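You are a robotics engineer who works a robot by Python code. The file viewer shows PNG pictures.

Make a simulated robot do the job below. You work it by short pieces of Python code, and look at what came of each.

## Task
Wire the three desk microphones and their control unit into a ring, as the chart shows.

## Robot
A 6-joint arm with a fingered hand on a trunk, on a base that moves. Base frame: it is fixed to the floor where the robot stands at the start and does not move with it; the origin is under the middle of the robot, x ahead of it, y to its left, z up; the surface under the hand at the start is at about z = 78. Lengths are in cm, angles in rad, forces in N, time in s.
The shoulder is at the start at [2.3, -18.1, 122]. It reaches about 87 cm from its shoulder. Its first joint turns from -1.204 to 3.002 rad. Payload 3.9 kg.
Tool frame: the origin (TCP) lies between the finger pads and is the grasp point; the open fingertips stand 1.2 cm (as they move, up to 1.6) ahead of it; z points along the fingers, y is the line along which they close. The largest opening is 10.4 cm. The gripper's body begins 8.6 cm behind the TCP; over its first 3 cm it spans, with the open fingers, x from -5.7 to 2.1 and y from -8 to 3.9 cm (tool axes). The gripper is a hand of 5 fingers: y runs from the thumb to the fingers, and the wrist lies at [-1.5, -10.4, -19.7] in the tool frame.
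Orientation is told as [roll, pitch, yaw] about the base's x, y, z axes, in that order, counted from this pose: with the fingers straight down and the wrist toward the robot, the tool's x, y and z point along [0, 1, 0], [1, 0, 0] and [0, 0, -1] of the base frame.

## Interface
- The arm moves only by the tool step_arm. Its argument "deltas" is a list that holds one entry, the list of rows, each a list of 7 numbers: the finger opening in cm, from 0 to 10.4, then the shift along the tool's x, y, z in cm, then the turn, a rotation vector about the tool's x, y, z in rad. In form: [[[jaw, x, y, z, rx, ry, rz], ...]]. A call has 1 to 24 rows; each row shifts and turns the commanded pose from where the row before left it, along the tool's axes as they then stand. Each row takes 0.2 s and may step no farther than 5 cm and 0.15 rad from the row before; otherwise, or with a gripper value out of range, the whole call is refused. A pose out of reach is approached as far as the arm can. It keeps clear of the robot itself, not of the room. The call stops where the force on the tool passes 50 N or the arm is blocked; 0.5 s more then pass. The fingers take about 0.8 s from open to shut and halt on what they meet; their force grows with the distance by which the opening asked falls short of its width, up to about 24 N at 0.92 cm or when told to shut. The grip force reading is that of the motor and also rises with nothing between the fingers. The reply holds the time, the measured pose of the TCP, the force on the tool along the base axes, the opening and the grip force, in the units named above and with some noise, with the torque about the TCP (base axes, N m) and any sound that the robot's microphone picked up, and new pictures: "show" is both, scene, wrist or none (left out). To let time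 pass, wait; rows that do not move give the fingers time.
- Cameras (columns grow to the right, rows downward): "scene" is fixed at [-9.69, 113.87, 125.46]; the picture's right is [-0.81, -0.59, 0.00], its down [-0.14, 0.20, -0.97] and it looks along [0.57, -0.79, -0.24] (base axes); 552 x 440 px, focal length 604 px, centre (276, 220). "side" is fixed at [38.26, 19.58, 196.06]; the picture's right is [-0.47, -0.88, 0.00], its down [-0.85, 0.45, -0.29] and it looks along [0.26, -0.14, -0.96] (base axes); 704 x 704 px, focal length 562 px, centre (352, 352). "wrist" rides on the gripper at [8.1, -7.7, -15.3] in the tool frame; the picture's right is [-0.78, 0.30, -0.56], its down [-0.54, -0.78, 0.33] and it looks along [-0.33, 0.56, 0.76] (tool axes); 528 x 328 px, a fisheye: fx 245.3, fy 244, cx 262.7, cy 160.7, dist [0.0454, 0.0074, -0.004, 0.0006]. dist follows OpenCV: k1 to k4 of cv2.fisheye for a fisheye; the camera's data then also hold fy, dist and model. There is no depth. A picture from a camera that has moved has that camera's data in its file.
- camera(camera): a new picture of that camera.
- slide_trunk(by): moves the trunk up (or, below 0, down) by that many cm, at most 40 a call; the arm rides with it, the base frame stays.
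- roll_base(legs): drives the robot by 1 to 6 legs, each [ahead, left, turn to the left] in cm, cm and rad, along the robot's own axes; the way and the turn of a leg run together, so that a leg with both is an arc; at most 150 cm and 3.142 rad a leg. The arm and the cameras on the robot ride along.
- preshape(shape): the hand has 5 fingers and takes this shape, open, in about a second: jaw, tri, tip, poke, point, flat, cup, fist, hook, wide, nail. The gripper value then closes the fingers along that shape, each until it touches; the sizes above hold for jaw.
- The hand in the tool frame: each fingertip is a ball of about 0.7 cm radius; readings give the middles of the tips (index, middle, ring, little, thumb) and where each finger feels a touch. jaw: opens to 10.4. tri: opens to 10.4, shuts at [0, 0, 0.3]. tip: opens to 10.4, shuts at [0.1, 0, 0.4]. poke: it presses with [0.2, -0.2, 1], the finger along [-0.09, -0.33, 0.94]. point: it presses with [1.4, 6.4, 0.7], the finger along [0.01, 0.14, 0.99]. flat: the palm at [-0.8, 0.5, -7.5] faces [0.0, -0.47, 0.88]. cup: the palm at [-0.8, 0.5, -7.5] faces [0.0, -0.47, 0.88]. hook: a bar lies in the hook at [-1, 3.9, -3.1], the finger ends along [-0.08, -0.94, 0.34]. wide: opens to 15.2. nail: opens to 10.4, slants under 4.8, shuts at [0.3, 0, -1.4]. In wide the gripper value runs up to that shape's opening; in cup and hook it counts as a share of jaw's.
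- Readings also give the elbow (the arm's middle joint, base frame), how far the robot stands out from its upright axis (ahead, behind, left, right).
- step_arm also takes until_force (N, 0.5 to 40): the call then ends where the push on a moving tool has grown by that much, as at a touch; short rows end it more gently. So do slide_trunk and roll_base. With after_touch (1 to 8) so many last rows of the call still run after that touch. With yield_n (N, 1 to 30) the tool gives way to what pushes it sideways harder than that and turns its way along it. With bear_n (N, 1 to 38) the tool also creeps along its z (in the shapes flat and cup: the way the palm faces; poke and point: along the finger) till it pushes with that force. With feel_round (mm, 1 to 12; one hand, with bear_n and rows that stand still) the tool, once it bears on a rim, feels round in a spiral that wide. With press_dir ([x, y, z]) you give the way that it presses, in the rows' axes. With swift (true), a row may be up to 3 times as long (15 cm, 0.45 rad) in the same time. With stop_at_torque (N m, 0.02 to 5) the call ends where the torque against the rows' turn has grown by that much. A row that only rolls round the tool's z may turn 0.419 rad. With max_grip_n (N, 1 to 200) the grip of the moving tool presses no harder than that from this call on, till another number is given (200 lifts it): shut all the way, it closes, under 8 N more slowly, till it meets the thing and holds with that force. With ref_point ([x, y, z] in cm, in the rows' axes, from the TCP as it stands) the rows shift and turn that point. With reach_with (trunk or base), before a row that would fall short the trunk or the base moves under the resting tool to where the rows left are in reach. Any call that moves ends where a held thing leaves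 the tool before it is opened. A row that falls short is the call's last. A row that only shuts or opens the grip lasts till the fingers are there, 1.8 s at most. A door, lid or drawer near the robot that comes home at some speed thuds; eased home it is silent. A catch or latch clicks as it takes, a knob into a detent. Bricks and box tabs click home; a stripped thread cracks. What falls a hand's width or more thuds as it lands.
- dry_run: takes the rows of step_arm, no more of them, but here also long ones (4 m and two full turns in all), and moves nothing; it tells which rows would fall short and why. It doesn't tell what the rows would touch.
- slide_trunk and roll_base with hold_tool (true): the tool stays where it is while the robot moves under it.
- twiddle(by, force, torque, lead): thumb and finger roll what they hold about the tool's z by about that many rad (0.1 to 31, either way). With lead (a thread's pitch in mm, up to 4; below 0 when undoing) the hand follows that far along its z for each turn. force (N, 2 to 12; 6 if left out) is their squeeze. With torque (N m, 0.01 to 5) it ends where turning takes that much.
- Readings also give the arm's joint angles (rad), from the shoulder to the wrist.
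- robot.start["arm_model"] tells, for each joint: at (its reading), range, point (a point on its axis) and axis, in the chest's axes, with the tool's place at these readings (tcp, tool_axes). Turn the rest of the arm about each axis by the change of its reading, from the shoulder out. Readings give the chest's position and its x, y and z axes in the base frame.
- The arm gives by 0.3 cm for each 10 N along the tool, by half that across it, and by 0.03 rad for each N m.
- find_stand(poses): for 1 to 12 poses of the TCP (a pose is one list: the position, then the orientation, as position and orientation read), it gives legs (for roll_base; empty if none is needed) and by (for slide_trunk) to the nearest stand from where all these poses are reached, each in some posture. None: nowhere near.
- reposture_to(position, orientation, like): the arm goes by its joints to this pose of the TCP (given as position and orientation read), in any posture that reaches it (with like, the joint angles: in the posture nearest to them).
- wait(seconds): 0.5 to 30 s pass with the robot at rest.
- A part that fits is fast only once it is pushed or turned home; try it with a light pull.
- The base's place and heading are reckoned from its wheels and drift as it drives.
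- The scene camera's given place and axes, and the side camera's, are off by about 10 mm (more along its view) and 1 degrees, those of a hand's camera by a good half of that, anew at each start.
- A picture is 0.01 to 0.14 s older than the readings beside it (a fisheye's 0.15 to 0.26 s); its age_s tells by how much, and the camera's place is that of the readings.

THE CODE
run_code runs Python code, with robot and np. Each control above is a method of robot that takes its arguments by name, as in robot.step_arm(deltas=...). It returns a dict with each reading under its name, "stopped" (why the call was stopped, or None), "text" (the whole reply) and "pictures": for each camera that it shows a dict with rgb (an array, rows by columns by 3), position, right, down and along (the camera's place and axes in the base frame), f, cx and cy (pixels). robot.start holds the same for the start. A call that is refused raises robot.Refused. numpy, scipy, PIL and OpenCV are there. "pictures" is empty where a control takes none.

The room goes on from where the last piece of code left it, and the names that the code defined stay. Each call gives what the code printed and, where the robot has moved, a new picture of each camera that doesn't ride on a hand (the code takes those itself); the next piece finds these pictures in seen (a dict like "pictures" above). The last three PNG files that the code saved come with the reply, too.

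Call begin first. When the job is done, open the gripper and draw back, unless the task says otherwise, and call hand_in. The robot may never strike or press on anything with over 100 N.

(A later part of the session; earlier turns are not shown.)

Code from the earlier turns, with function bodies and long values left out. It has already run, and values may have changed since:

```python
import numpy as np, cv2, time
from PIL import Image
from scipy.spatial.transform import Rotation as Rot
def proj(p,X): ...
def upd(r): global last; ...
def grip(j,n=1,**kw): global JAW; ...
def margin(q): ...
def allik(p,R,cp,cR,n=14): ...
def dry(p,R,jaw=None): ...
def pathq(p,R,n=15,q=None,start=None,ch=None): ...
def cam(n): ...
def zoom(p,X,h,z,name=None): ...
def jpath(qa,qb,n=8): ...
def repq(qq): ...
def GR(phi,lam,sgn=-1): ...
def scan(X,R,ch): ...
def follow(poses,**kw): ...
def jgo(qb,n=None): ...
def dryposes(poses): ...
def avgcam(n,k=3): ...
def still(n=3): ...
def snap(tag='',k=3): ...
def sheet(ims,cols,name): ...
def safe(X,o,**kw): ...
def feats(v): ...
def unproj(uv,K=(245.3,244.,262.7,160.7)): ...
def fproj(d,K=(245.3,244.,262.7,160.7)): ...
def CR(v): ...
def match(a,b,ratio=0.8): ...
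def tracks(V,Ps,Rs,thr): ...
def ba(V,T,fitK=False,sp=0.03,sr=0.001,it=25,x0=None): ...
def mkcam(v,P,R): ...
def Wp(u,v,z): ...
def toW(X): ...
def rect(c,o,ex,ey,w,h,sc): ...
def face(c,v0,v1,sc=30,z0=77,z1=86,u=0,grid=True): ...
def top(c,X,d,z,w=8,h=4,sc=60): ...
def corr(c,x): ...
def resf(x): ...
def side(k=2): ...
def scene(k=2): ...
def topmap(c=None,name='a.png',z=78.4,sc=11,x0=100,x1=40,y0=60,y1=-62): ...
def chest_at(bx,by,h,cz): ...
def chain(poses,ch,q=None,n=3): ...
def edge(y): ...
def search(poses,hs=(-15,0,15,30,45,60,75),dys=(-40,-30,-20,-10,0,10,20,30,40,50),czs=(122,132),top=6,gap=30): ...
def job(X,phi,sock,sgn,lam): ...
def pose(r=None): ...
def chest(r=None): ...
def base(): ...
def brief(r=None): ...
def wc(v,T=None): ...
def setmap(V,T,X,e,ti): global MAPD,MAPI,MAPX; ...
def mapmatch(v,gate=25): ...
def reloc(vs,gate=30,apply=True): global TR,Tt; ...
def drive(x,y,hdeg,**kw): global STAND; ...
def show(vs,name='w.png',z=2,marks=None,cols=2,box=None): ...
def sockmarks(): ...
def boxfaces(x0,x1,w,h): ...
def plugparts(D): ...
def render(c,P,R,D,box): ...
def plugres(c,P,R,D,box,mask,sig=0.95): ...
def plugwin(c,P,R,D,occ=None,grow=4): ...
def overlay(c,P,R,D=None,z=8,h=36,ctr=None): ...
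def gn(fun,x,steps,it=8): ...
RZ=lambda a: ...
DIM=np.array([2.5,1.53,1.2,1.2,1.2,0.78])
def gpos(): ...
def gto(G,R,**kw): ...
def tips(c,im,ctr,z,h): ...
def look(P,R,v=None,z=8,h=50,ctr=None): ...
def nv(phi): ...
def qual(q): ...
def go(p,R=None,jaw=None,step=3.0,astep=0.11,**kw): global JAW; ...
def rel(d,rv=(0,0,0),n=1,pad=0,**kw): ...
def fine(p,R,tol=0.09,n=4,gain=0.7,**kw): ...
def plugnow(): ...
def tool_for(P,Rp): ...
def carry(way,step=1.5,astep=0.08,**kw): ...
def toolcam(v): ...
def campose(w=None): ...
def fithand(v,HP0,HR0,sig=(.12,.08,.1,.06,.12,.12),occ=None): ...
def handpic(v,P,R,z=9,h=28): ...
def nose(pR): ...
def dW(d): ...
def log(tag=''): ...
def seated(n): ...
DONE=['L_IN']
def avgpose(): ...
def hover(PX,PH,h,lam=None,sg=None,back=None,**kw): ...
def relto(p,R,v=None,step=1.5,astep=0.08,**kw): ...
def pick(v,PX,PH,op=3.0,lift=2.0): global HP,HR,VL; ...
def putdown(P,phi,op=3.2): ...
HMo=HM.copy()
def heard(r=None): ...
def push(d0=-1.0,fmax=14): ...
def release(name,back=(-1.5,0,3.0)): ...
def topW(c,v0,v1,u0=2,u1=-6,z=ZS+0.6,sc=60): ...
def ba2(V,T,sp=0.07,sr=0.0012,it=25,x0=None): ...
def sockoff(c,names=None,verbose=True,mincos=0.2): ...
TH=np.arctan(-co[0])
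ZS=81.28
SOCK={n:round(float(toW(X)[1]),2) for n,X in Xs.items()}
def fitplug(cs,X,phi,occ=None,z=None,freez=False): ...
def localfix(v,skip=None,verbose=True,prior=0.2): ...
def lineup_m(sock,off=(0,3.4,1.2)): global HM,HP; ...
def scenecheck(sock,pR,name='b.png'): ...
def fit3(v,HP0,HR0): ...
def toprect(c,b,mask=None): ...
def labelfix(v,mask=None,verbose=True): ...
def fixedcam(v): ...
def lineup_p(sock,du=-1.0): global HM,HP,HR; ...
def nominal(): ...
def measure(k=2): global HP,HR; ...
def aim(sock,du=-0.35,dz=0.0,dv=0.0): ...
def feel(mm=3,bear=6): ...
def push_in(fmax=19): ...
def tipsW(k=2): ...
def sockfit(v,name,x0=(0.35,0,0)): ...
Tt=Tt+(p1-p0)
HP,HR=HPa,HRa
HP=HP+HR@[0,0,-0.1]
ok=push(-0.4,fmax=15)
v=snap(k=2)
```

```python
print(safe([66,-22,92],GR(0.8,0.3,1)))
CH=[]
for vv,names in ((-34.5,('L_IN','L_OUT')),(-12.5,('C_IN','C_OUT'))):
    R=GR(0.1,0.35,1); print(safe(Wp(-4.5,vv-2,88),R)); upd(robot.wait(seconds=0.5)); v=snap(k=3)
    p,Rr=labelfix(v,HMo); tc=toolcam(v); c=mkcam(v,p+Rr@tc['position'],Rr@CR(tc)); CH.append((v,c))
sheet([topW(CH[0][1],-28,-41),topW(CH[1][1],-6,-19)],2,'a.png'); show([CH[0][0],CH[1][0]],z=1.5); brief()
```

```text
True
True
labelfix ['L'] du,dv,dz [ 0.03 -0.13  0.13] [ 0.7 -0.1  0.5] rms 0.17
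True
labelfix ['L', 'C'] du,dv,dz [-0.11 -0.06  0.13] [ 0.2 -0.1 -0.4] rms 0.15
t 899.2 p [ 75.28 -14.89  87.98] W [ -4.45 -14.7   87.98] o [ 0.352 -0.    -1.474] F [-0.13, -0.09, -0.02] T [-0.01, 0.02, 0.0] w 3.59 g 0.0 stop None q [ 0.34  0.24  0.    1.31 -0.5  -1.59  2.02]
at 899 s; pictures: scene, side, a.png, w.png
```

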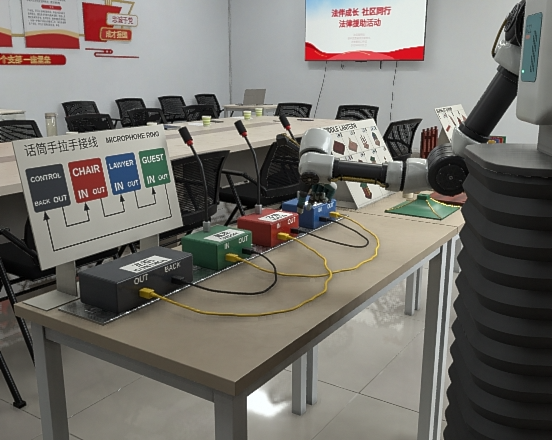

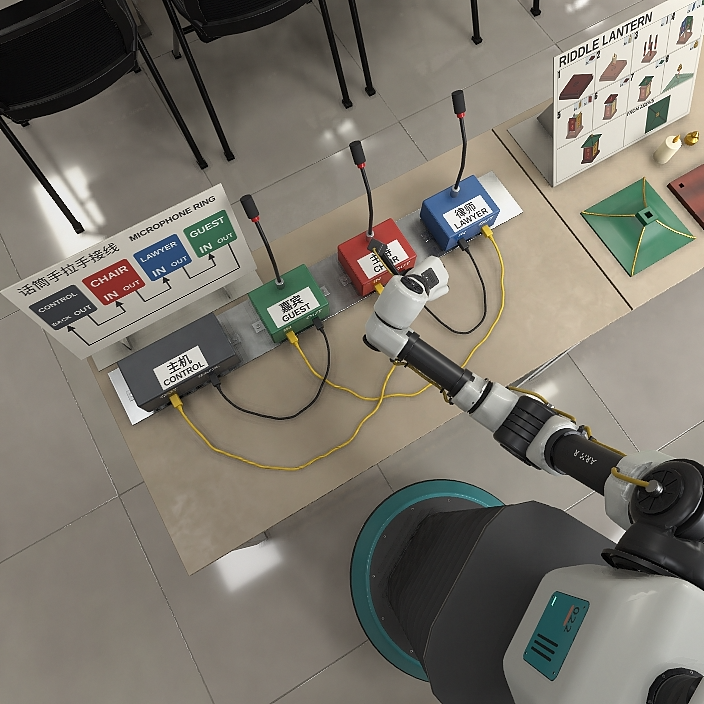

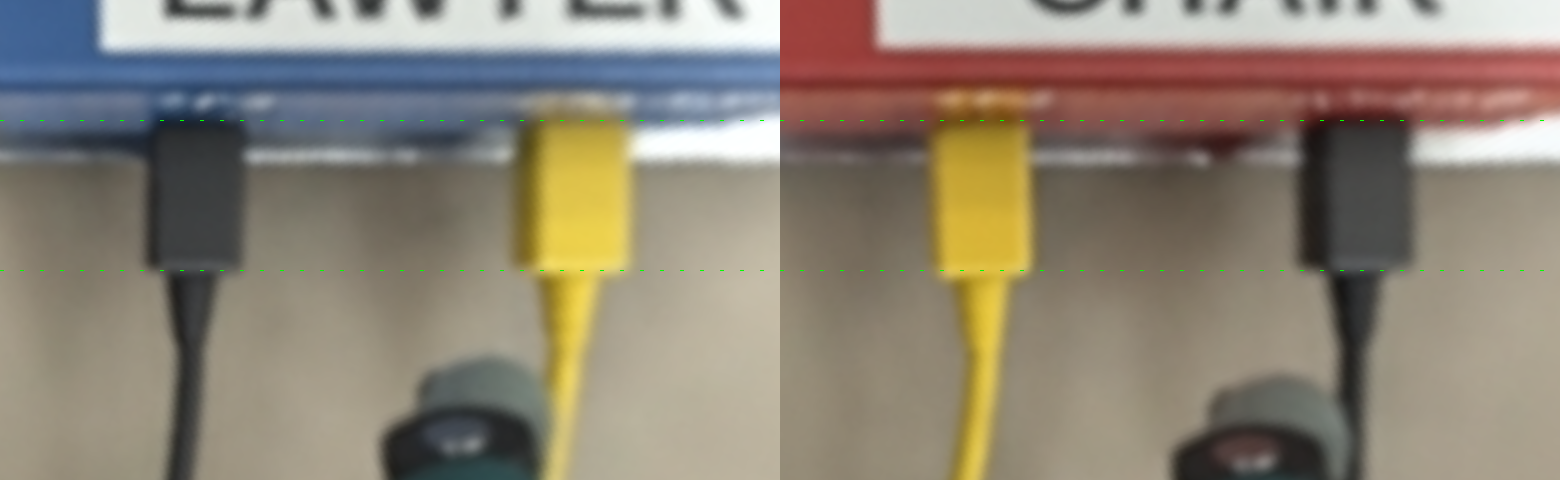

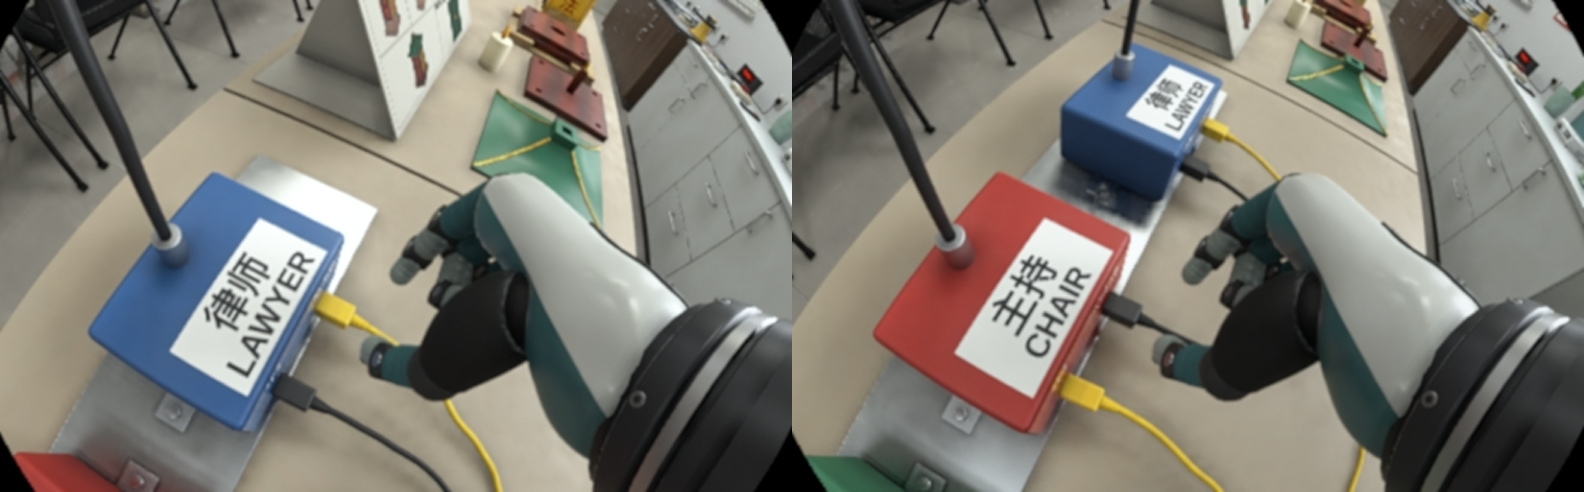

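```python
R=GR(0.1,0.35,1); print(safe(Wp(-4.0,-10.5,86),R,until_force=3)); upd(robot.wait(seconds=0.5)); v=snap(k=4)
p,Rr=labelfix(v,HMo); tc=toolcam(v); c=mkcam(v,p+Rr@tc['position'],Rr@CR(tc))
def sockfit(c,name):
    x=np.zeros(4)
    def mk(x):
        R=RZ(TH+x[1])@Rot.from_rotvec([0,x[2],0]).as_matrix(); piv=Wp(0.4,SOCK[name]+x[3],ZS)
        return piv+R@[-(0.4+1.25+x[0]),0,0],R
    for rep in range(3):
        w=plugwin(c,*mk(x),DIM,HMo,3)
        box,m=w; yy,xx=np.mgrid[box[1]:box[3],box[0]:box[2]]
        a_,b_=proj(c,Wp(-0.8,SOCK[name]+1,ZS+.6)),proj(c,Wp(-0.8,SOCK[name]-1,ZS+.6)); e=proj(c,Wp(-2,SOCK[name],ZS+.6))
        sd=lambda X,Y:(b_[0]-a_[0])*(Y-a_[1])-(b_[1]-a_[1])*(X-a_[0])
        m=m&(sd(xx,yy)*sd(*e)>0)
        x,r=gn(lambda x:np.r_[plugres(c,*mk(x),DIM,box,m),x[2]/0.02*25],x,np.array([.03,.01,.01,.03])*(2 if rep==0 else 1),6)
    print(name,'gap %.2f yaw %.3f pitch %.3f dv %.2f rms %.1f'%(*x,r.std())); return x
for n in ('C_IN','C_OUT'): sockfit(c,n); sockfit(CH[1][1],n)
for n in ('L_IN','L_OUT'): sockfit(CH[0][1],n)
Image.fromarray(topW(c,-6,-19,u0=1.5,u1=-4.5,sc=100)).save('a.png')
sheet([zoom(c,seated('C_IN')[0],30,10),zoom(c,seated('C_OUT')[0],30,10)],2,'b.png')
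```

```text
True
labelfix ['L', 'C'] du,dv,dz [-0.01 -0.01  0.08] [ 1.8 -0.   0.1] rms 0.14
C_IN gap 0.07 yaw 0.006 pitch 0.077 dv 0.07 rms 8.2
C_IN gap 0.01 yaw 0.045 pitch 0.106 dv 0.10 rms 9.6
C_OUT gap -0.01 yaw 0.050 pitch -0.118 dv -0.04 rms 6.6
C_OUT gap -0.03 yaw 0.023 pitch -0.128 dv -0.03 rms 7.5
L_IN gap 0.01 yaw -0.043 pitch -0.012 dv -0.02 rms 5.9
L_OUT gap 0.00 yaw -0.033 pitch 0.050 dv 0.03 rms 11.6
at 903 s; pictures: scene, side, a.png, b.png
```

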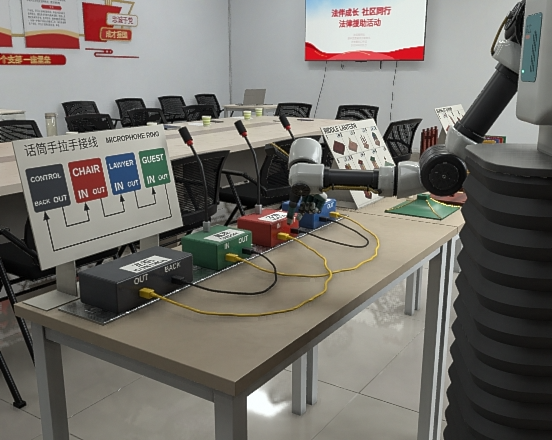

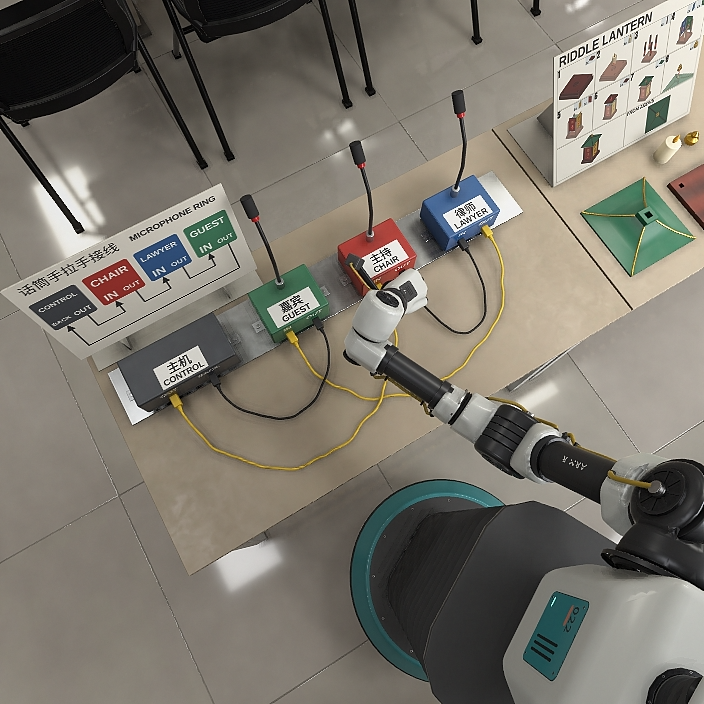

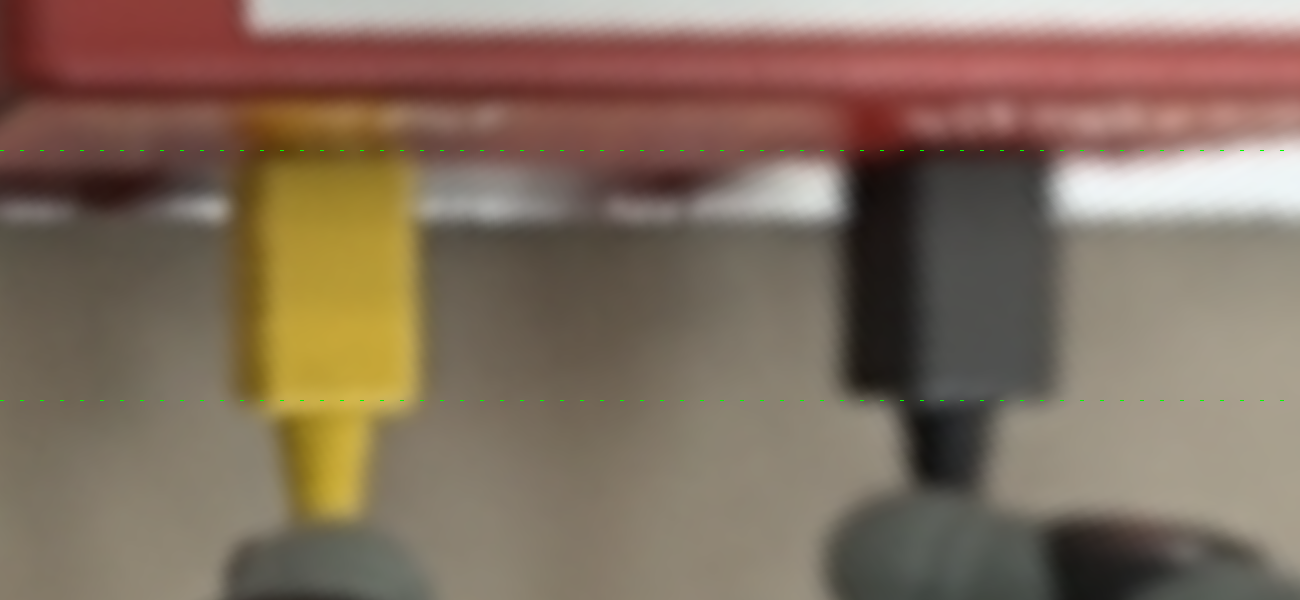

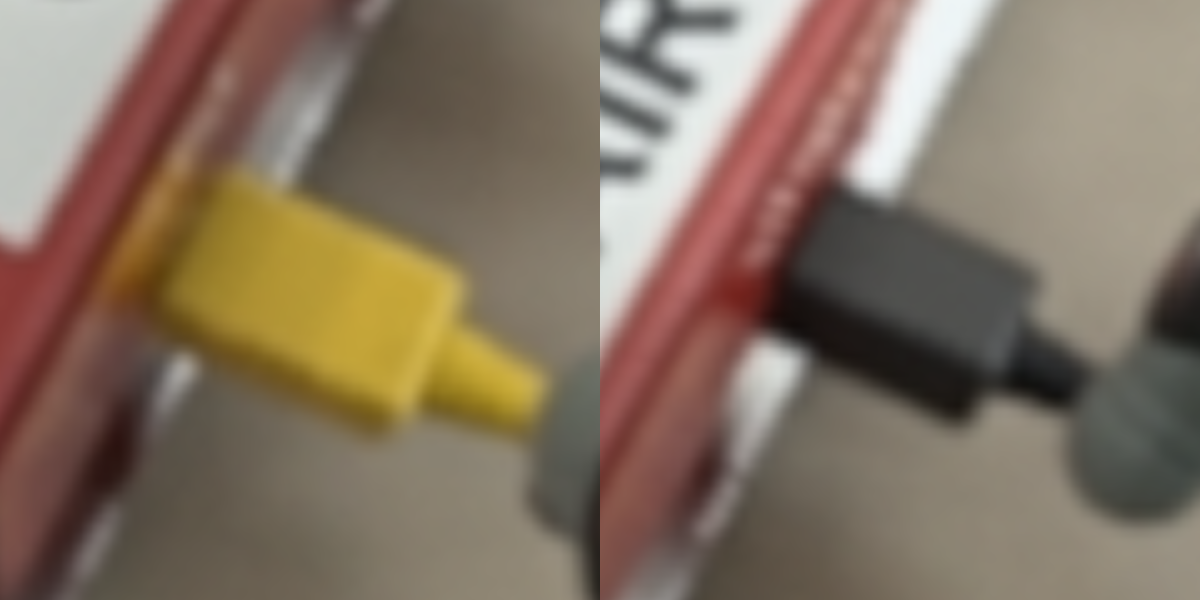

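```python
rel(dW([-5,0,6]),n=4)
print(safe([66,-10,93],GR(0.8,0.3,1))); print(safe([64,-8,93],[0,-0.4,0.1])); brief()
drive(12.0,45,20)
v=snap(k=2); p0,R0_=campose(v); p1,R1_=labelfix(v,HMo); print((p1-p0).round(2)); show([v],marks=sockmarks())
for vv in (9.3,35.3):
    R=GR(0.1,0.35,1); print(vv,pathq(Wp(-4.8,vv-2,88),R))
```

```text
True
True
t 909.1 p [64.02 -7.8  93.13] W [-15.38  -7.12  93.13] o [ 0.005 -0.399  0.103] F [-0.4, -1.0, 0.2] T [-0.03, 0.02, 0.01] w 3.59 g 0.1 stop None q [-0.28  0.27  0.    2.08 -0.35 -0.9   0.71]
base [12.088 45.102  0.367]
t 912.5 p [63.   27.35 93.17] W [-14.83  28.05  93.17] o [ 0.008 -0.398 -0.054] F [-0.5, 0.8, -0.2] T [-0.01, -0.03, -0.03] w 3.59 g 0.0 stop None q [-0.28  0.27  0.    2.08 -0.35 -0.9   0.71]
labelfix ['K'] du,dv,dz [-0.04 -0.36 -0.01] [-0.4  0.2 -0.2] rms 0.04
[-0.03 -0.37 -0.  ]
9.3 (True, np.float64(0.48), array([ 0.22,  0.54,  0.  ,  1.3 , -0.17, -1.36,  1.9 ]))
35.3 (True, np.float64(0.36), array([ 0.42, -0.04,  0.  ,  1.22, -0.75, -1.52,  1.96]))
at 913 s; pictures: scene, side, w.png
```

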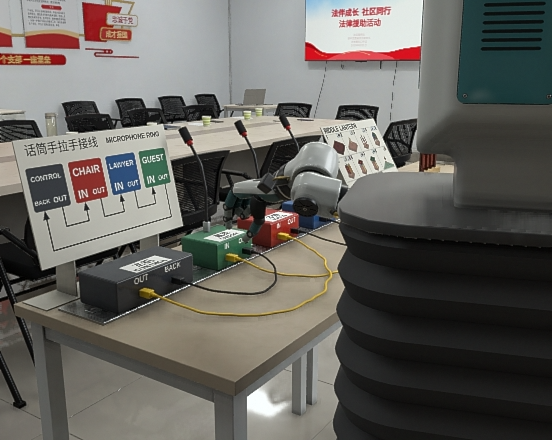

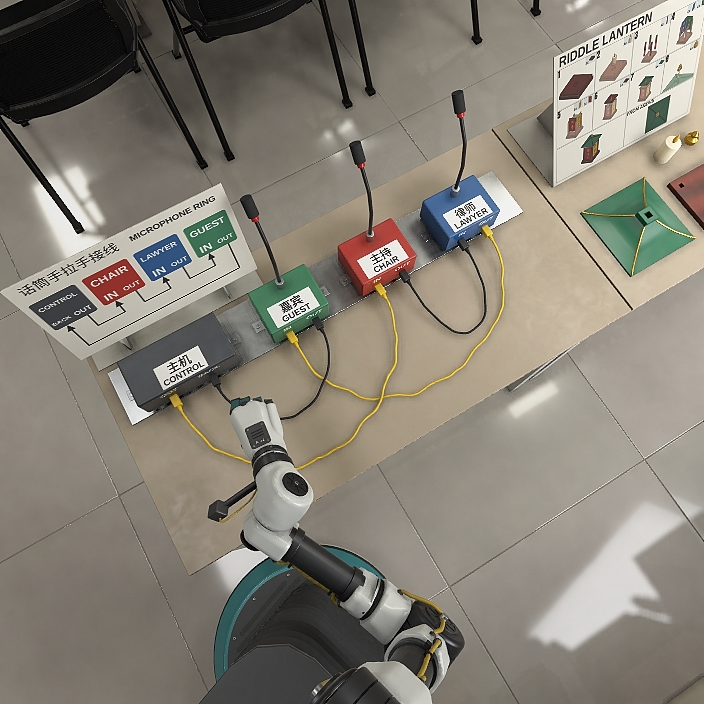

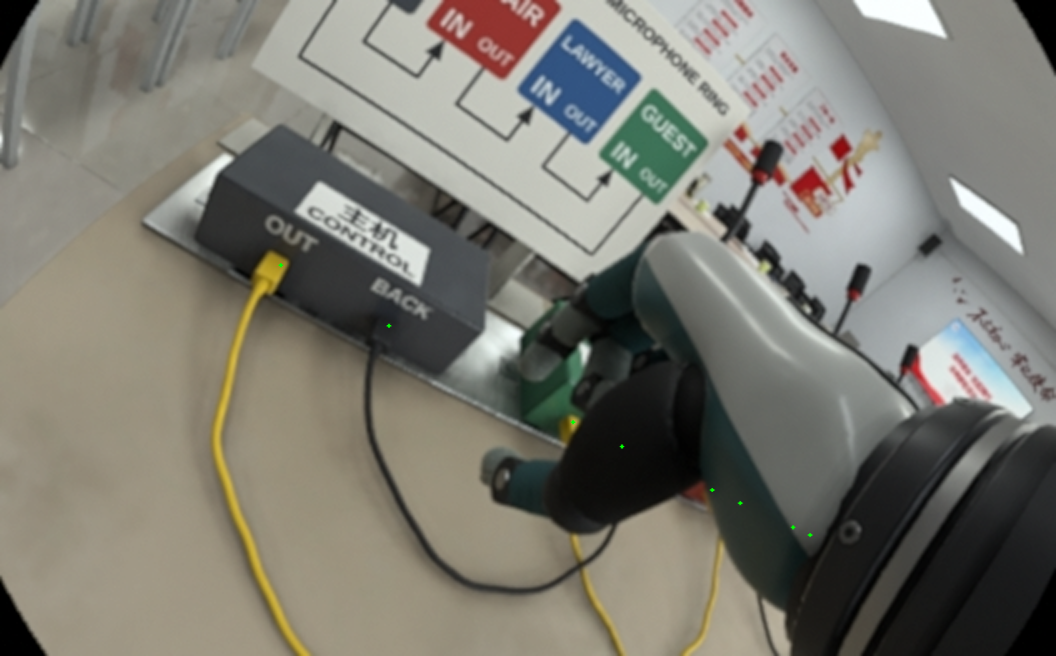

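```python
Tt=Tt+(p1-p0)
def lookdown(vv):
    R=GR(0.1,0.35,1); print(safe(Wp(-4.5,vv,88),R,until_force=4)); upd(robot.wait(seconds=0.5)); v=snap(k=3)
    p,Rr=labelfix(v,HMo); tc=toolcam(v); return v,mkcam(v,p+Rr@tc['position'],Rr@CR(tc))
print(safe([66,15,92],GR(0.8,0.3,1)))
vG,cG=lookdown(7.3)
rel(dW([-7,0,5]),n=5)
drive(12.0,68,20)
vK,cK=lookdown(34.5)
for n in ('G_IN','G_OUT'): sockfit(cG,n)
for n in ('K_OUT','K_BACK'): sockfit(cK,n)
sheet([topW(cG,16.5,2.5),topW(cK,42.3,28.3)],2,'a.png'); show([vG,vK],z=1.5); brief()
```

```text
True
True
labelfix ['C', 'G'] du,dv,dz [ 0.11 -0.07 -0.06] [0.7 0.  1.8] rms 0.13
base [11.906 68.323  0.342]
t 926.7 p [66.42 29.59 93.21] W [-11.31  30.12  93.21] o [ 0.35  -0.    -1.482] F [1.5, 0.4, -0.1] T [0.0, -0.02, 0.0] w 3.59 g 0.0 stop None q [-0.07  0.72  0.    1.78 -0.01 -1.61  2.03]
True
labelfix ['G', 'K'] du,dv,dz [-0.01 -0.51 -0.04] [ 1.4 -0.2  0.9] rms 0.10
G_IN gap -0.04 yaw 0.027 pitch 0.088 dv 0.01 rms 8.7
G_OUT gap -0.05 yaw -0.000 pitch -0.028 dv 0.05 rms 6.6
K_OUT gap 0.05 yaw 0.030 pitch -0.008 dv 0.02 rms 8.6
K_BACK gap 0.01 yaw 0.043 pitch -0.206 dv -0.08 rms 8.6
Traceback (most recent call last):
  File "code119", line 12, in <module>
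    sheet([topW(cG,16.5,2.5),topW(cK,42.3,28.3)],2,'a.png'); show([vG,vK],z=1.5); brief()
    ~~~~~^^^^^^^^^^^^^^^^^^^^^^^^^^^^^^^^^^^^^^^^^^^^^^^^^^
  File "code21", line 8, in sheet
    for i,im in enumerate(ims): S[i//cols*h:i//cols*h+h,i%cols*w:i%cols*w+w]=im
                                ~^^^^^^^^^^^^^^^^^^^^^^^^^^^^^^^^^^^^^^^^^^^
ValueError: could not broadcast input array from shape (480,839,3) into shape (480,840,3)
at 933 s; pictures: scene, side
```

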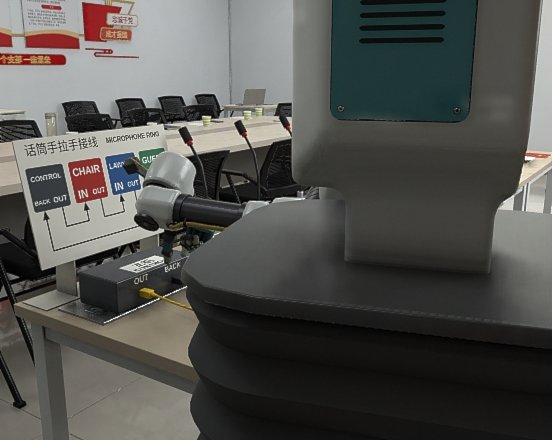

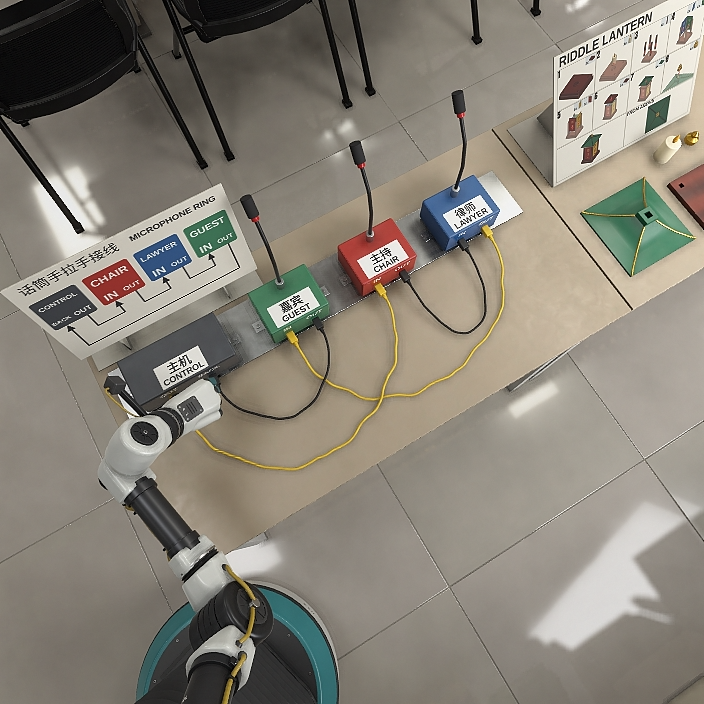

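```python
sheet([topW(cG,16.5,2.5)[:,:830],topW(cK,42.5,28.5)[:,:830]],2,'a.png')
rel(dW([-6,0,7]),n=5)
print(safe([66,42,96],GR(0.8,0.3,1))); print(safe([63,47,97],[0,-0.4,-0.1]))
grip(10.4,4); brief()
drive(-10.0,68,20)
upd(robot.wait(seconds=3)); brief()
topmap(name='c.png');
s_=side(); im=zoom(s_,np.array([97,33,97.]),130,3.5); Image.fromarray(im).save('b.png')
```

```text
True
True
t 944.6 p [63.25 47.16 96.92] W [-13.7   47.82  96.92] o [ 0.002 -0.397 -0.107] F [0.03, 0.15, -0.01] T [0.01, 0.0, 0.01] w 9.73 g 0.0 stop None q [-0.3   0.45  0.    2.17 -0.27 -1.02  0.83]
base [-9.583 68.687  0.345]
t 946.8 p [41.33 46.93 96.98] W [-35.61  48.57  96.98] o [ 0.003 -0.402 -0.099] F [0.1, 0.0, 1.0] T [-0.02, -0.04, -0.03] w 9.73 g 0.1 stop None q [-0.3   0.45  0.    2.17 -0.27 -1.01  0.83]
t 949.8 p [41.5  46.92 97.07] W [-35.44  48.55  97.07] o [ 0.002 -0.401 -0.097] F [0.03, 0.04, 0.03] T [-0.01, -0.03, -0.01] w 9.73 g 0.2 stop None q [-0.3   0.45  0.    2.17 -0.27 -1.01  0.83]
at 951 s; pictures: scene, side, a.png, c.png, b.png
```

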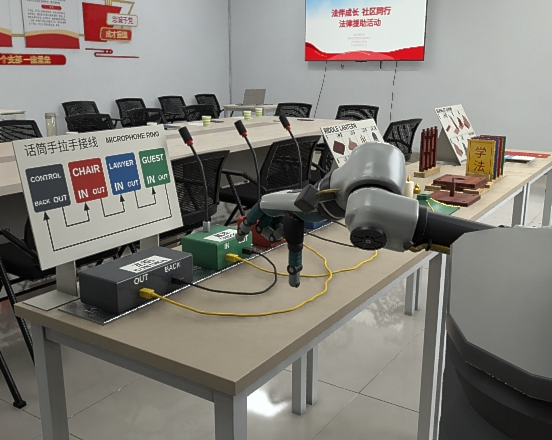

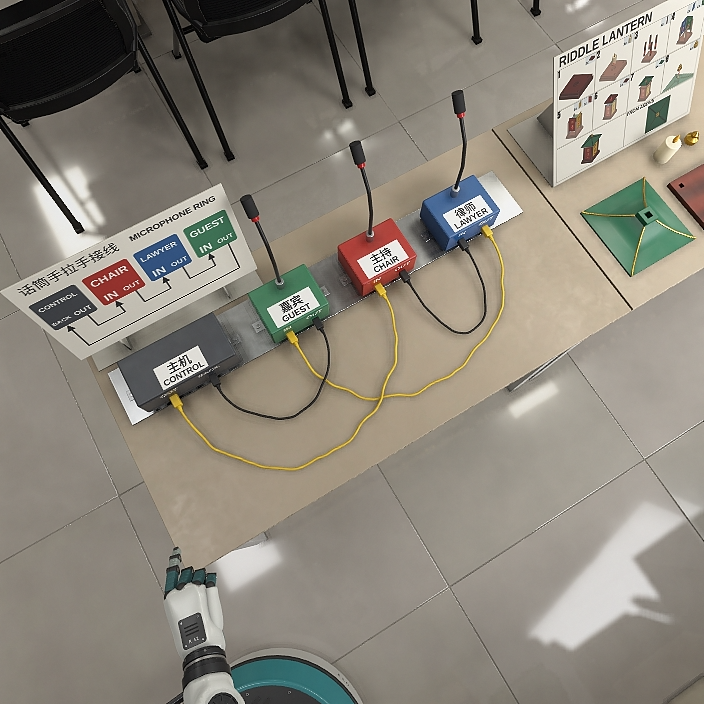

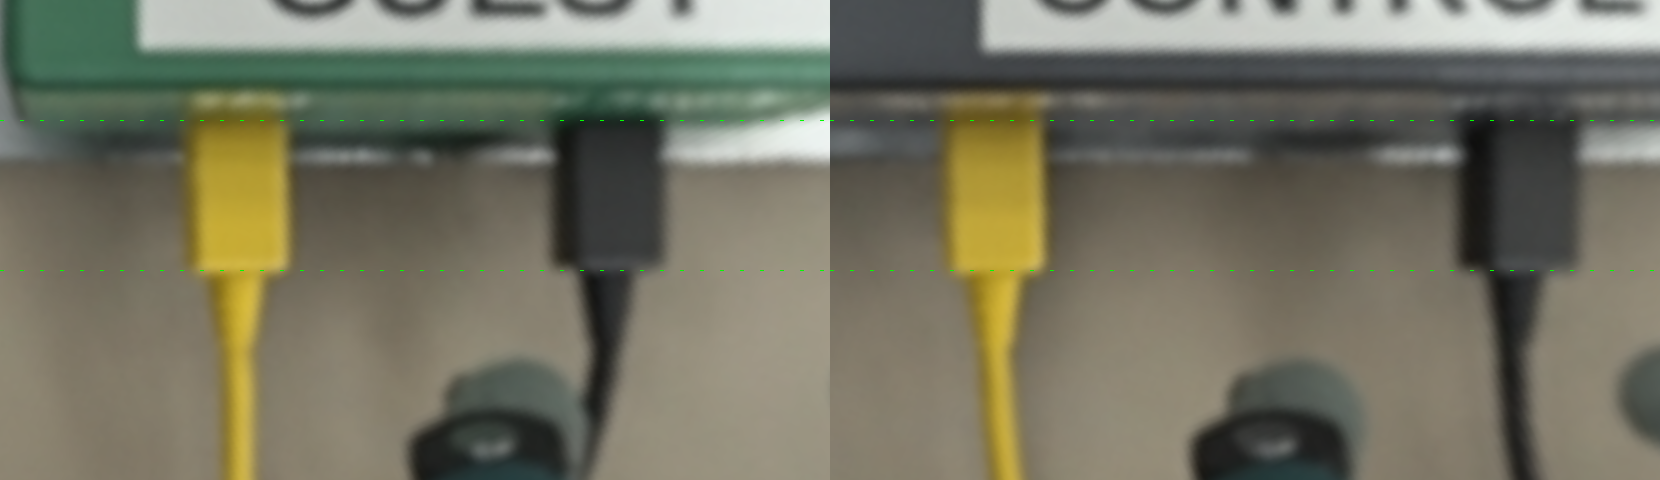

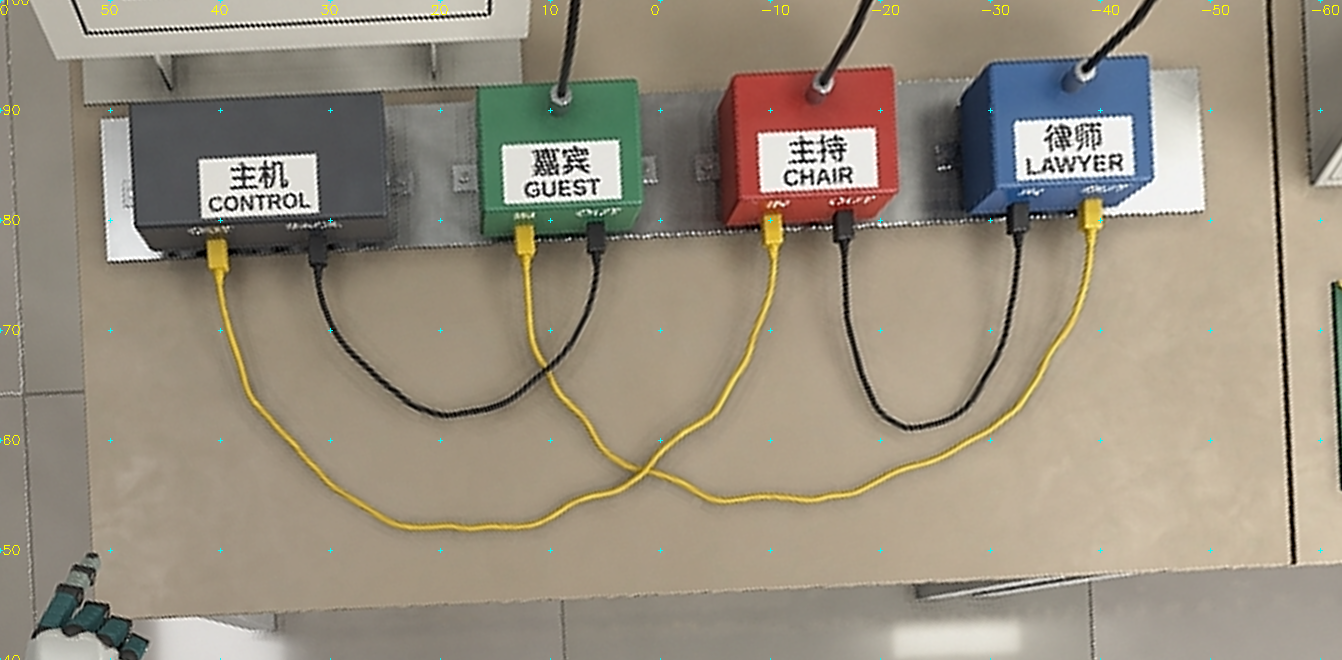

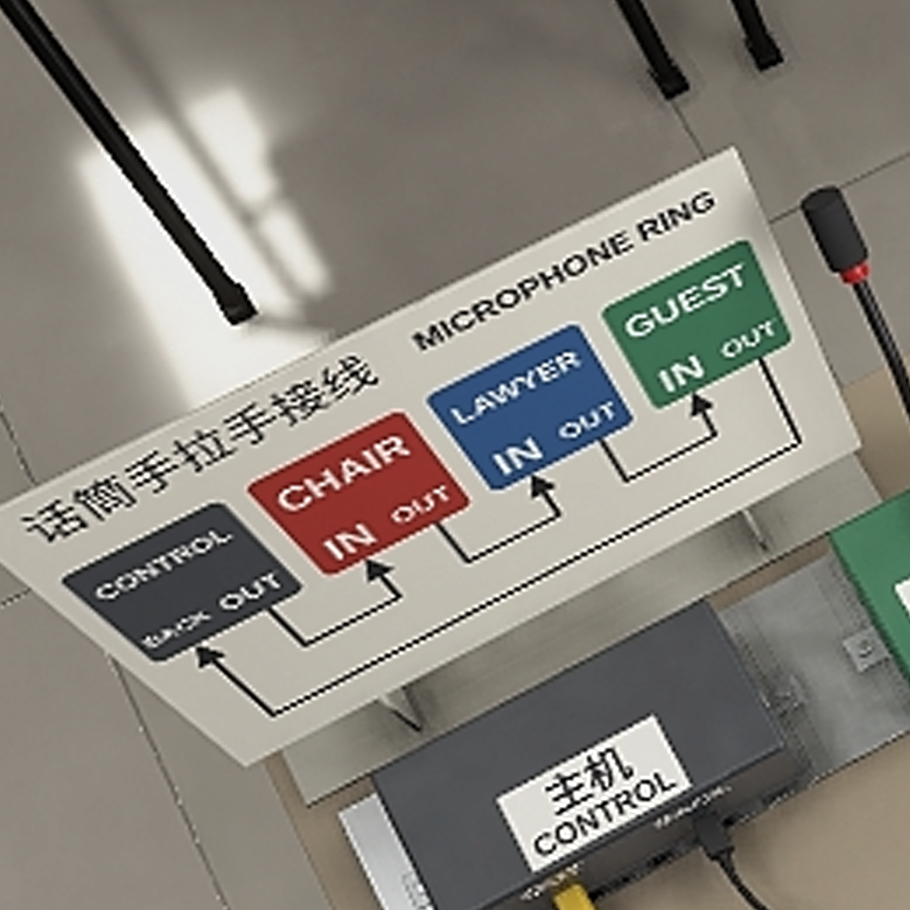

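Request:
hand_in()

```text
Handed in.
```

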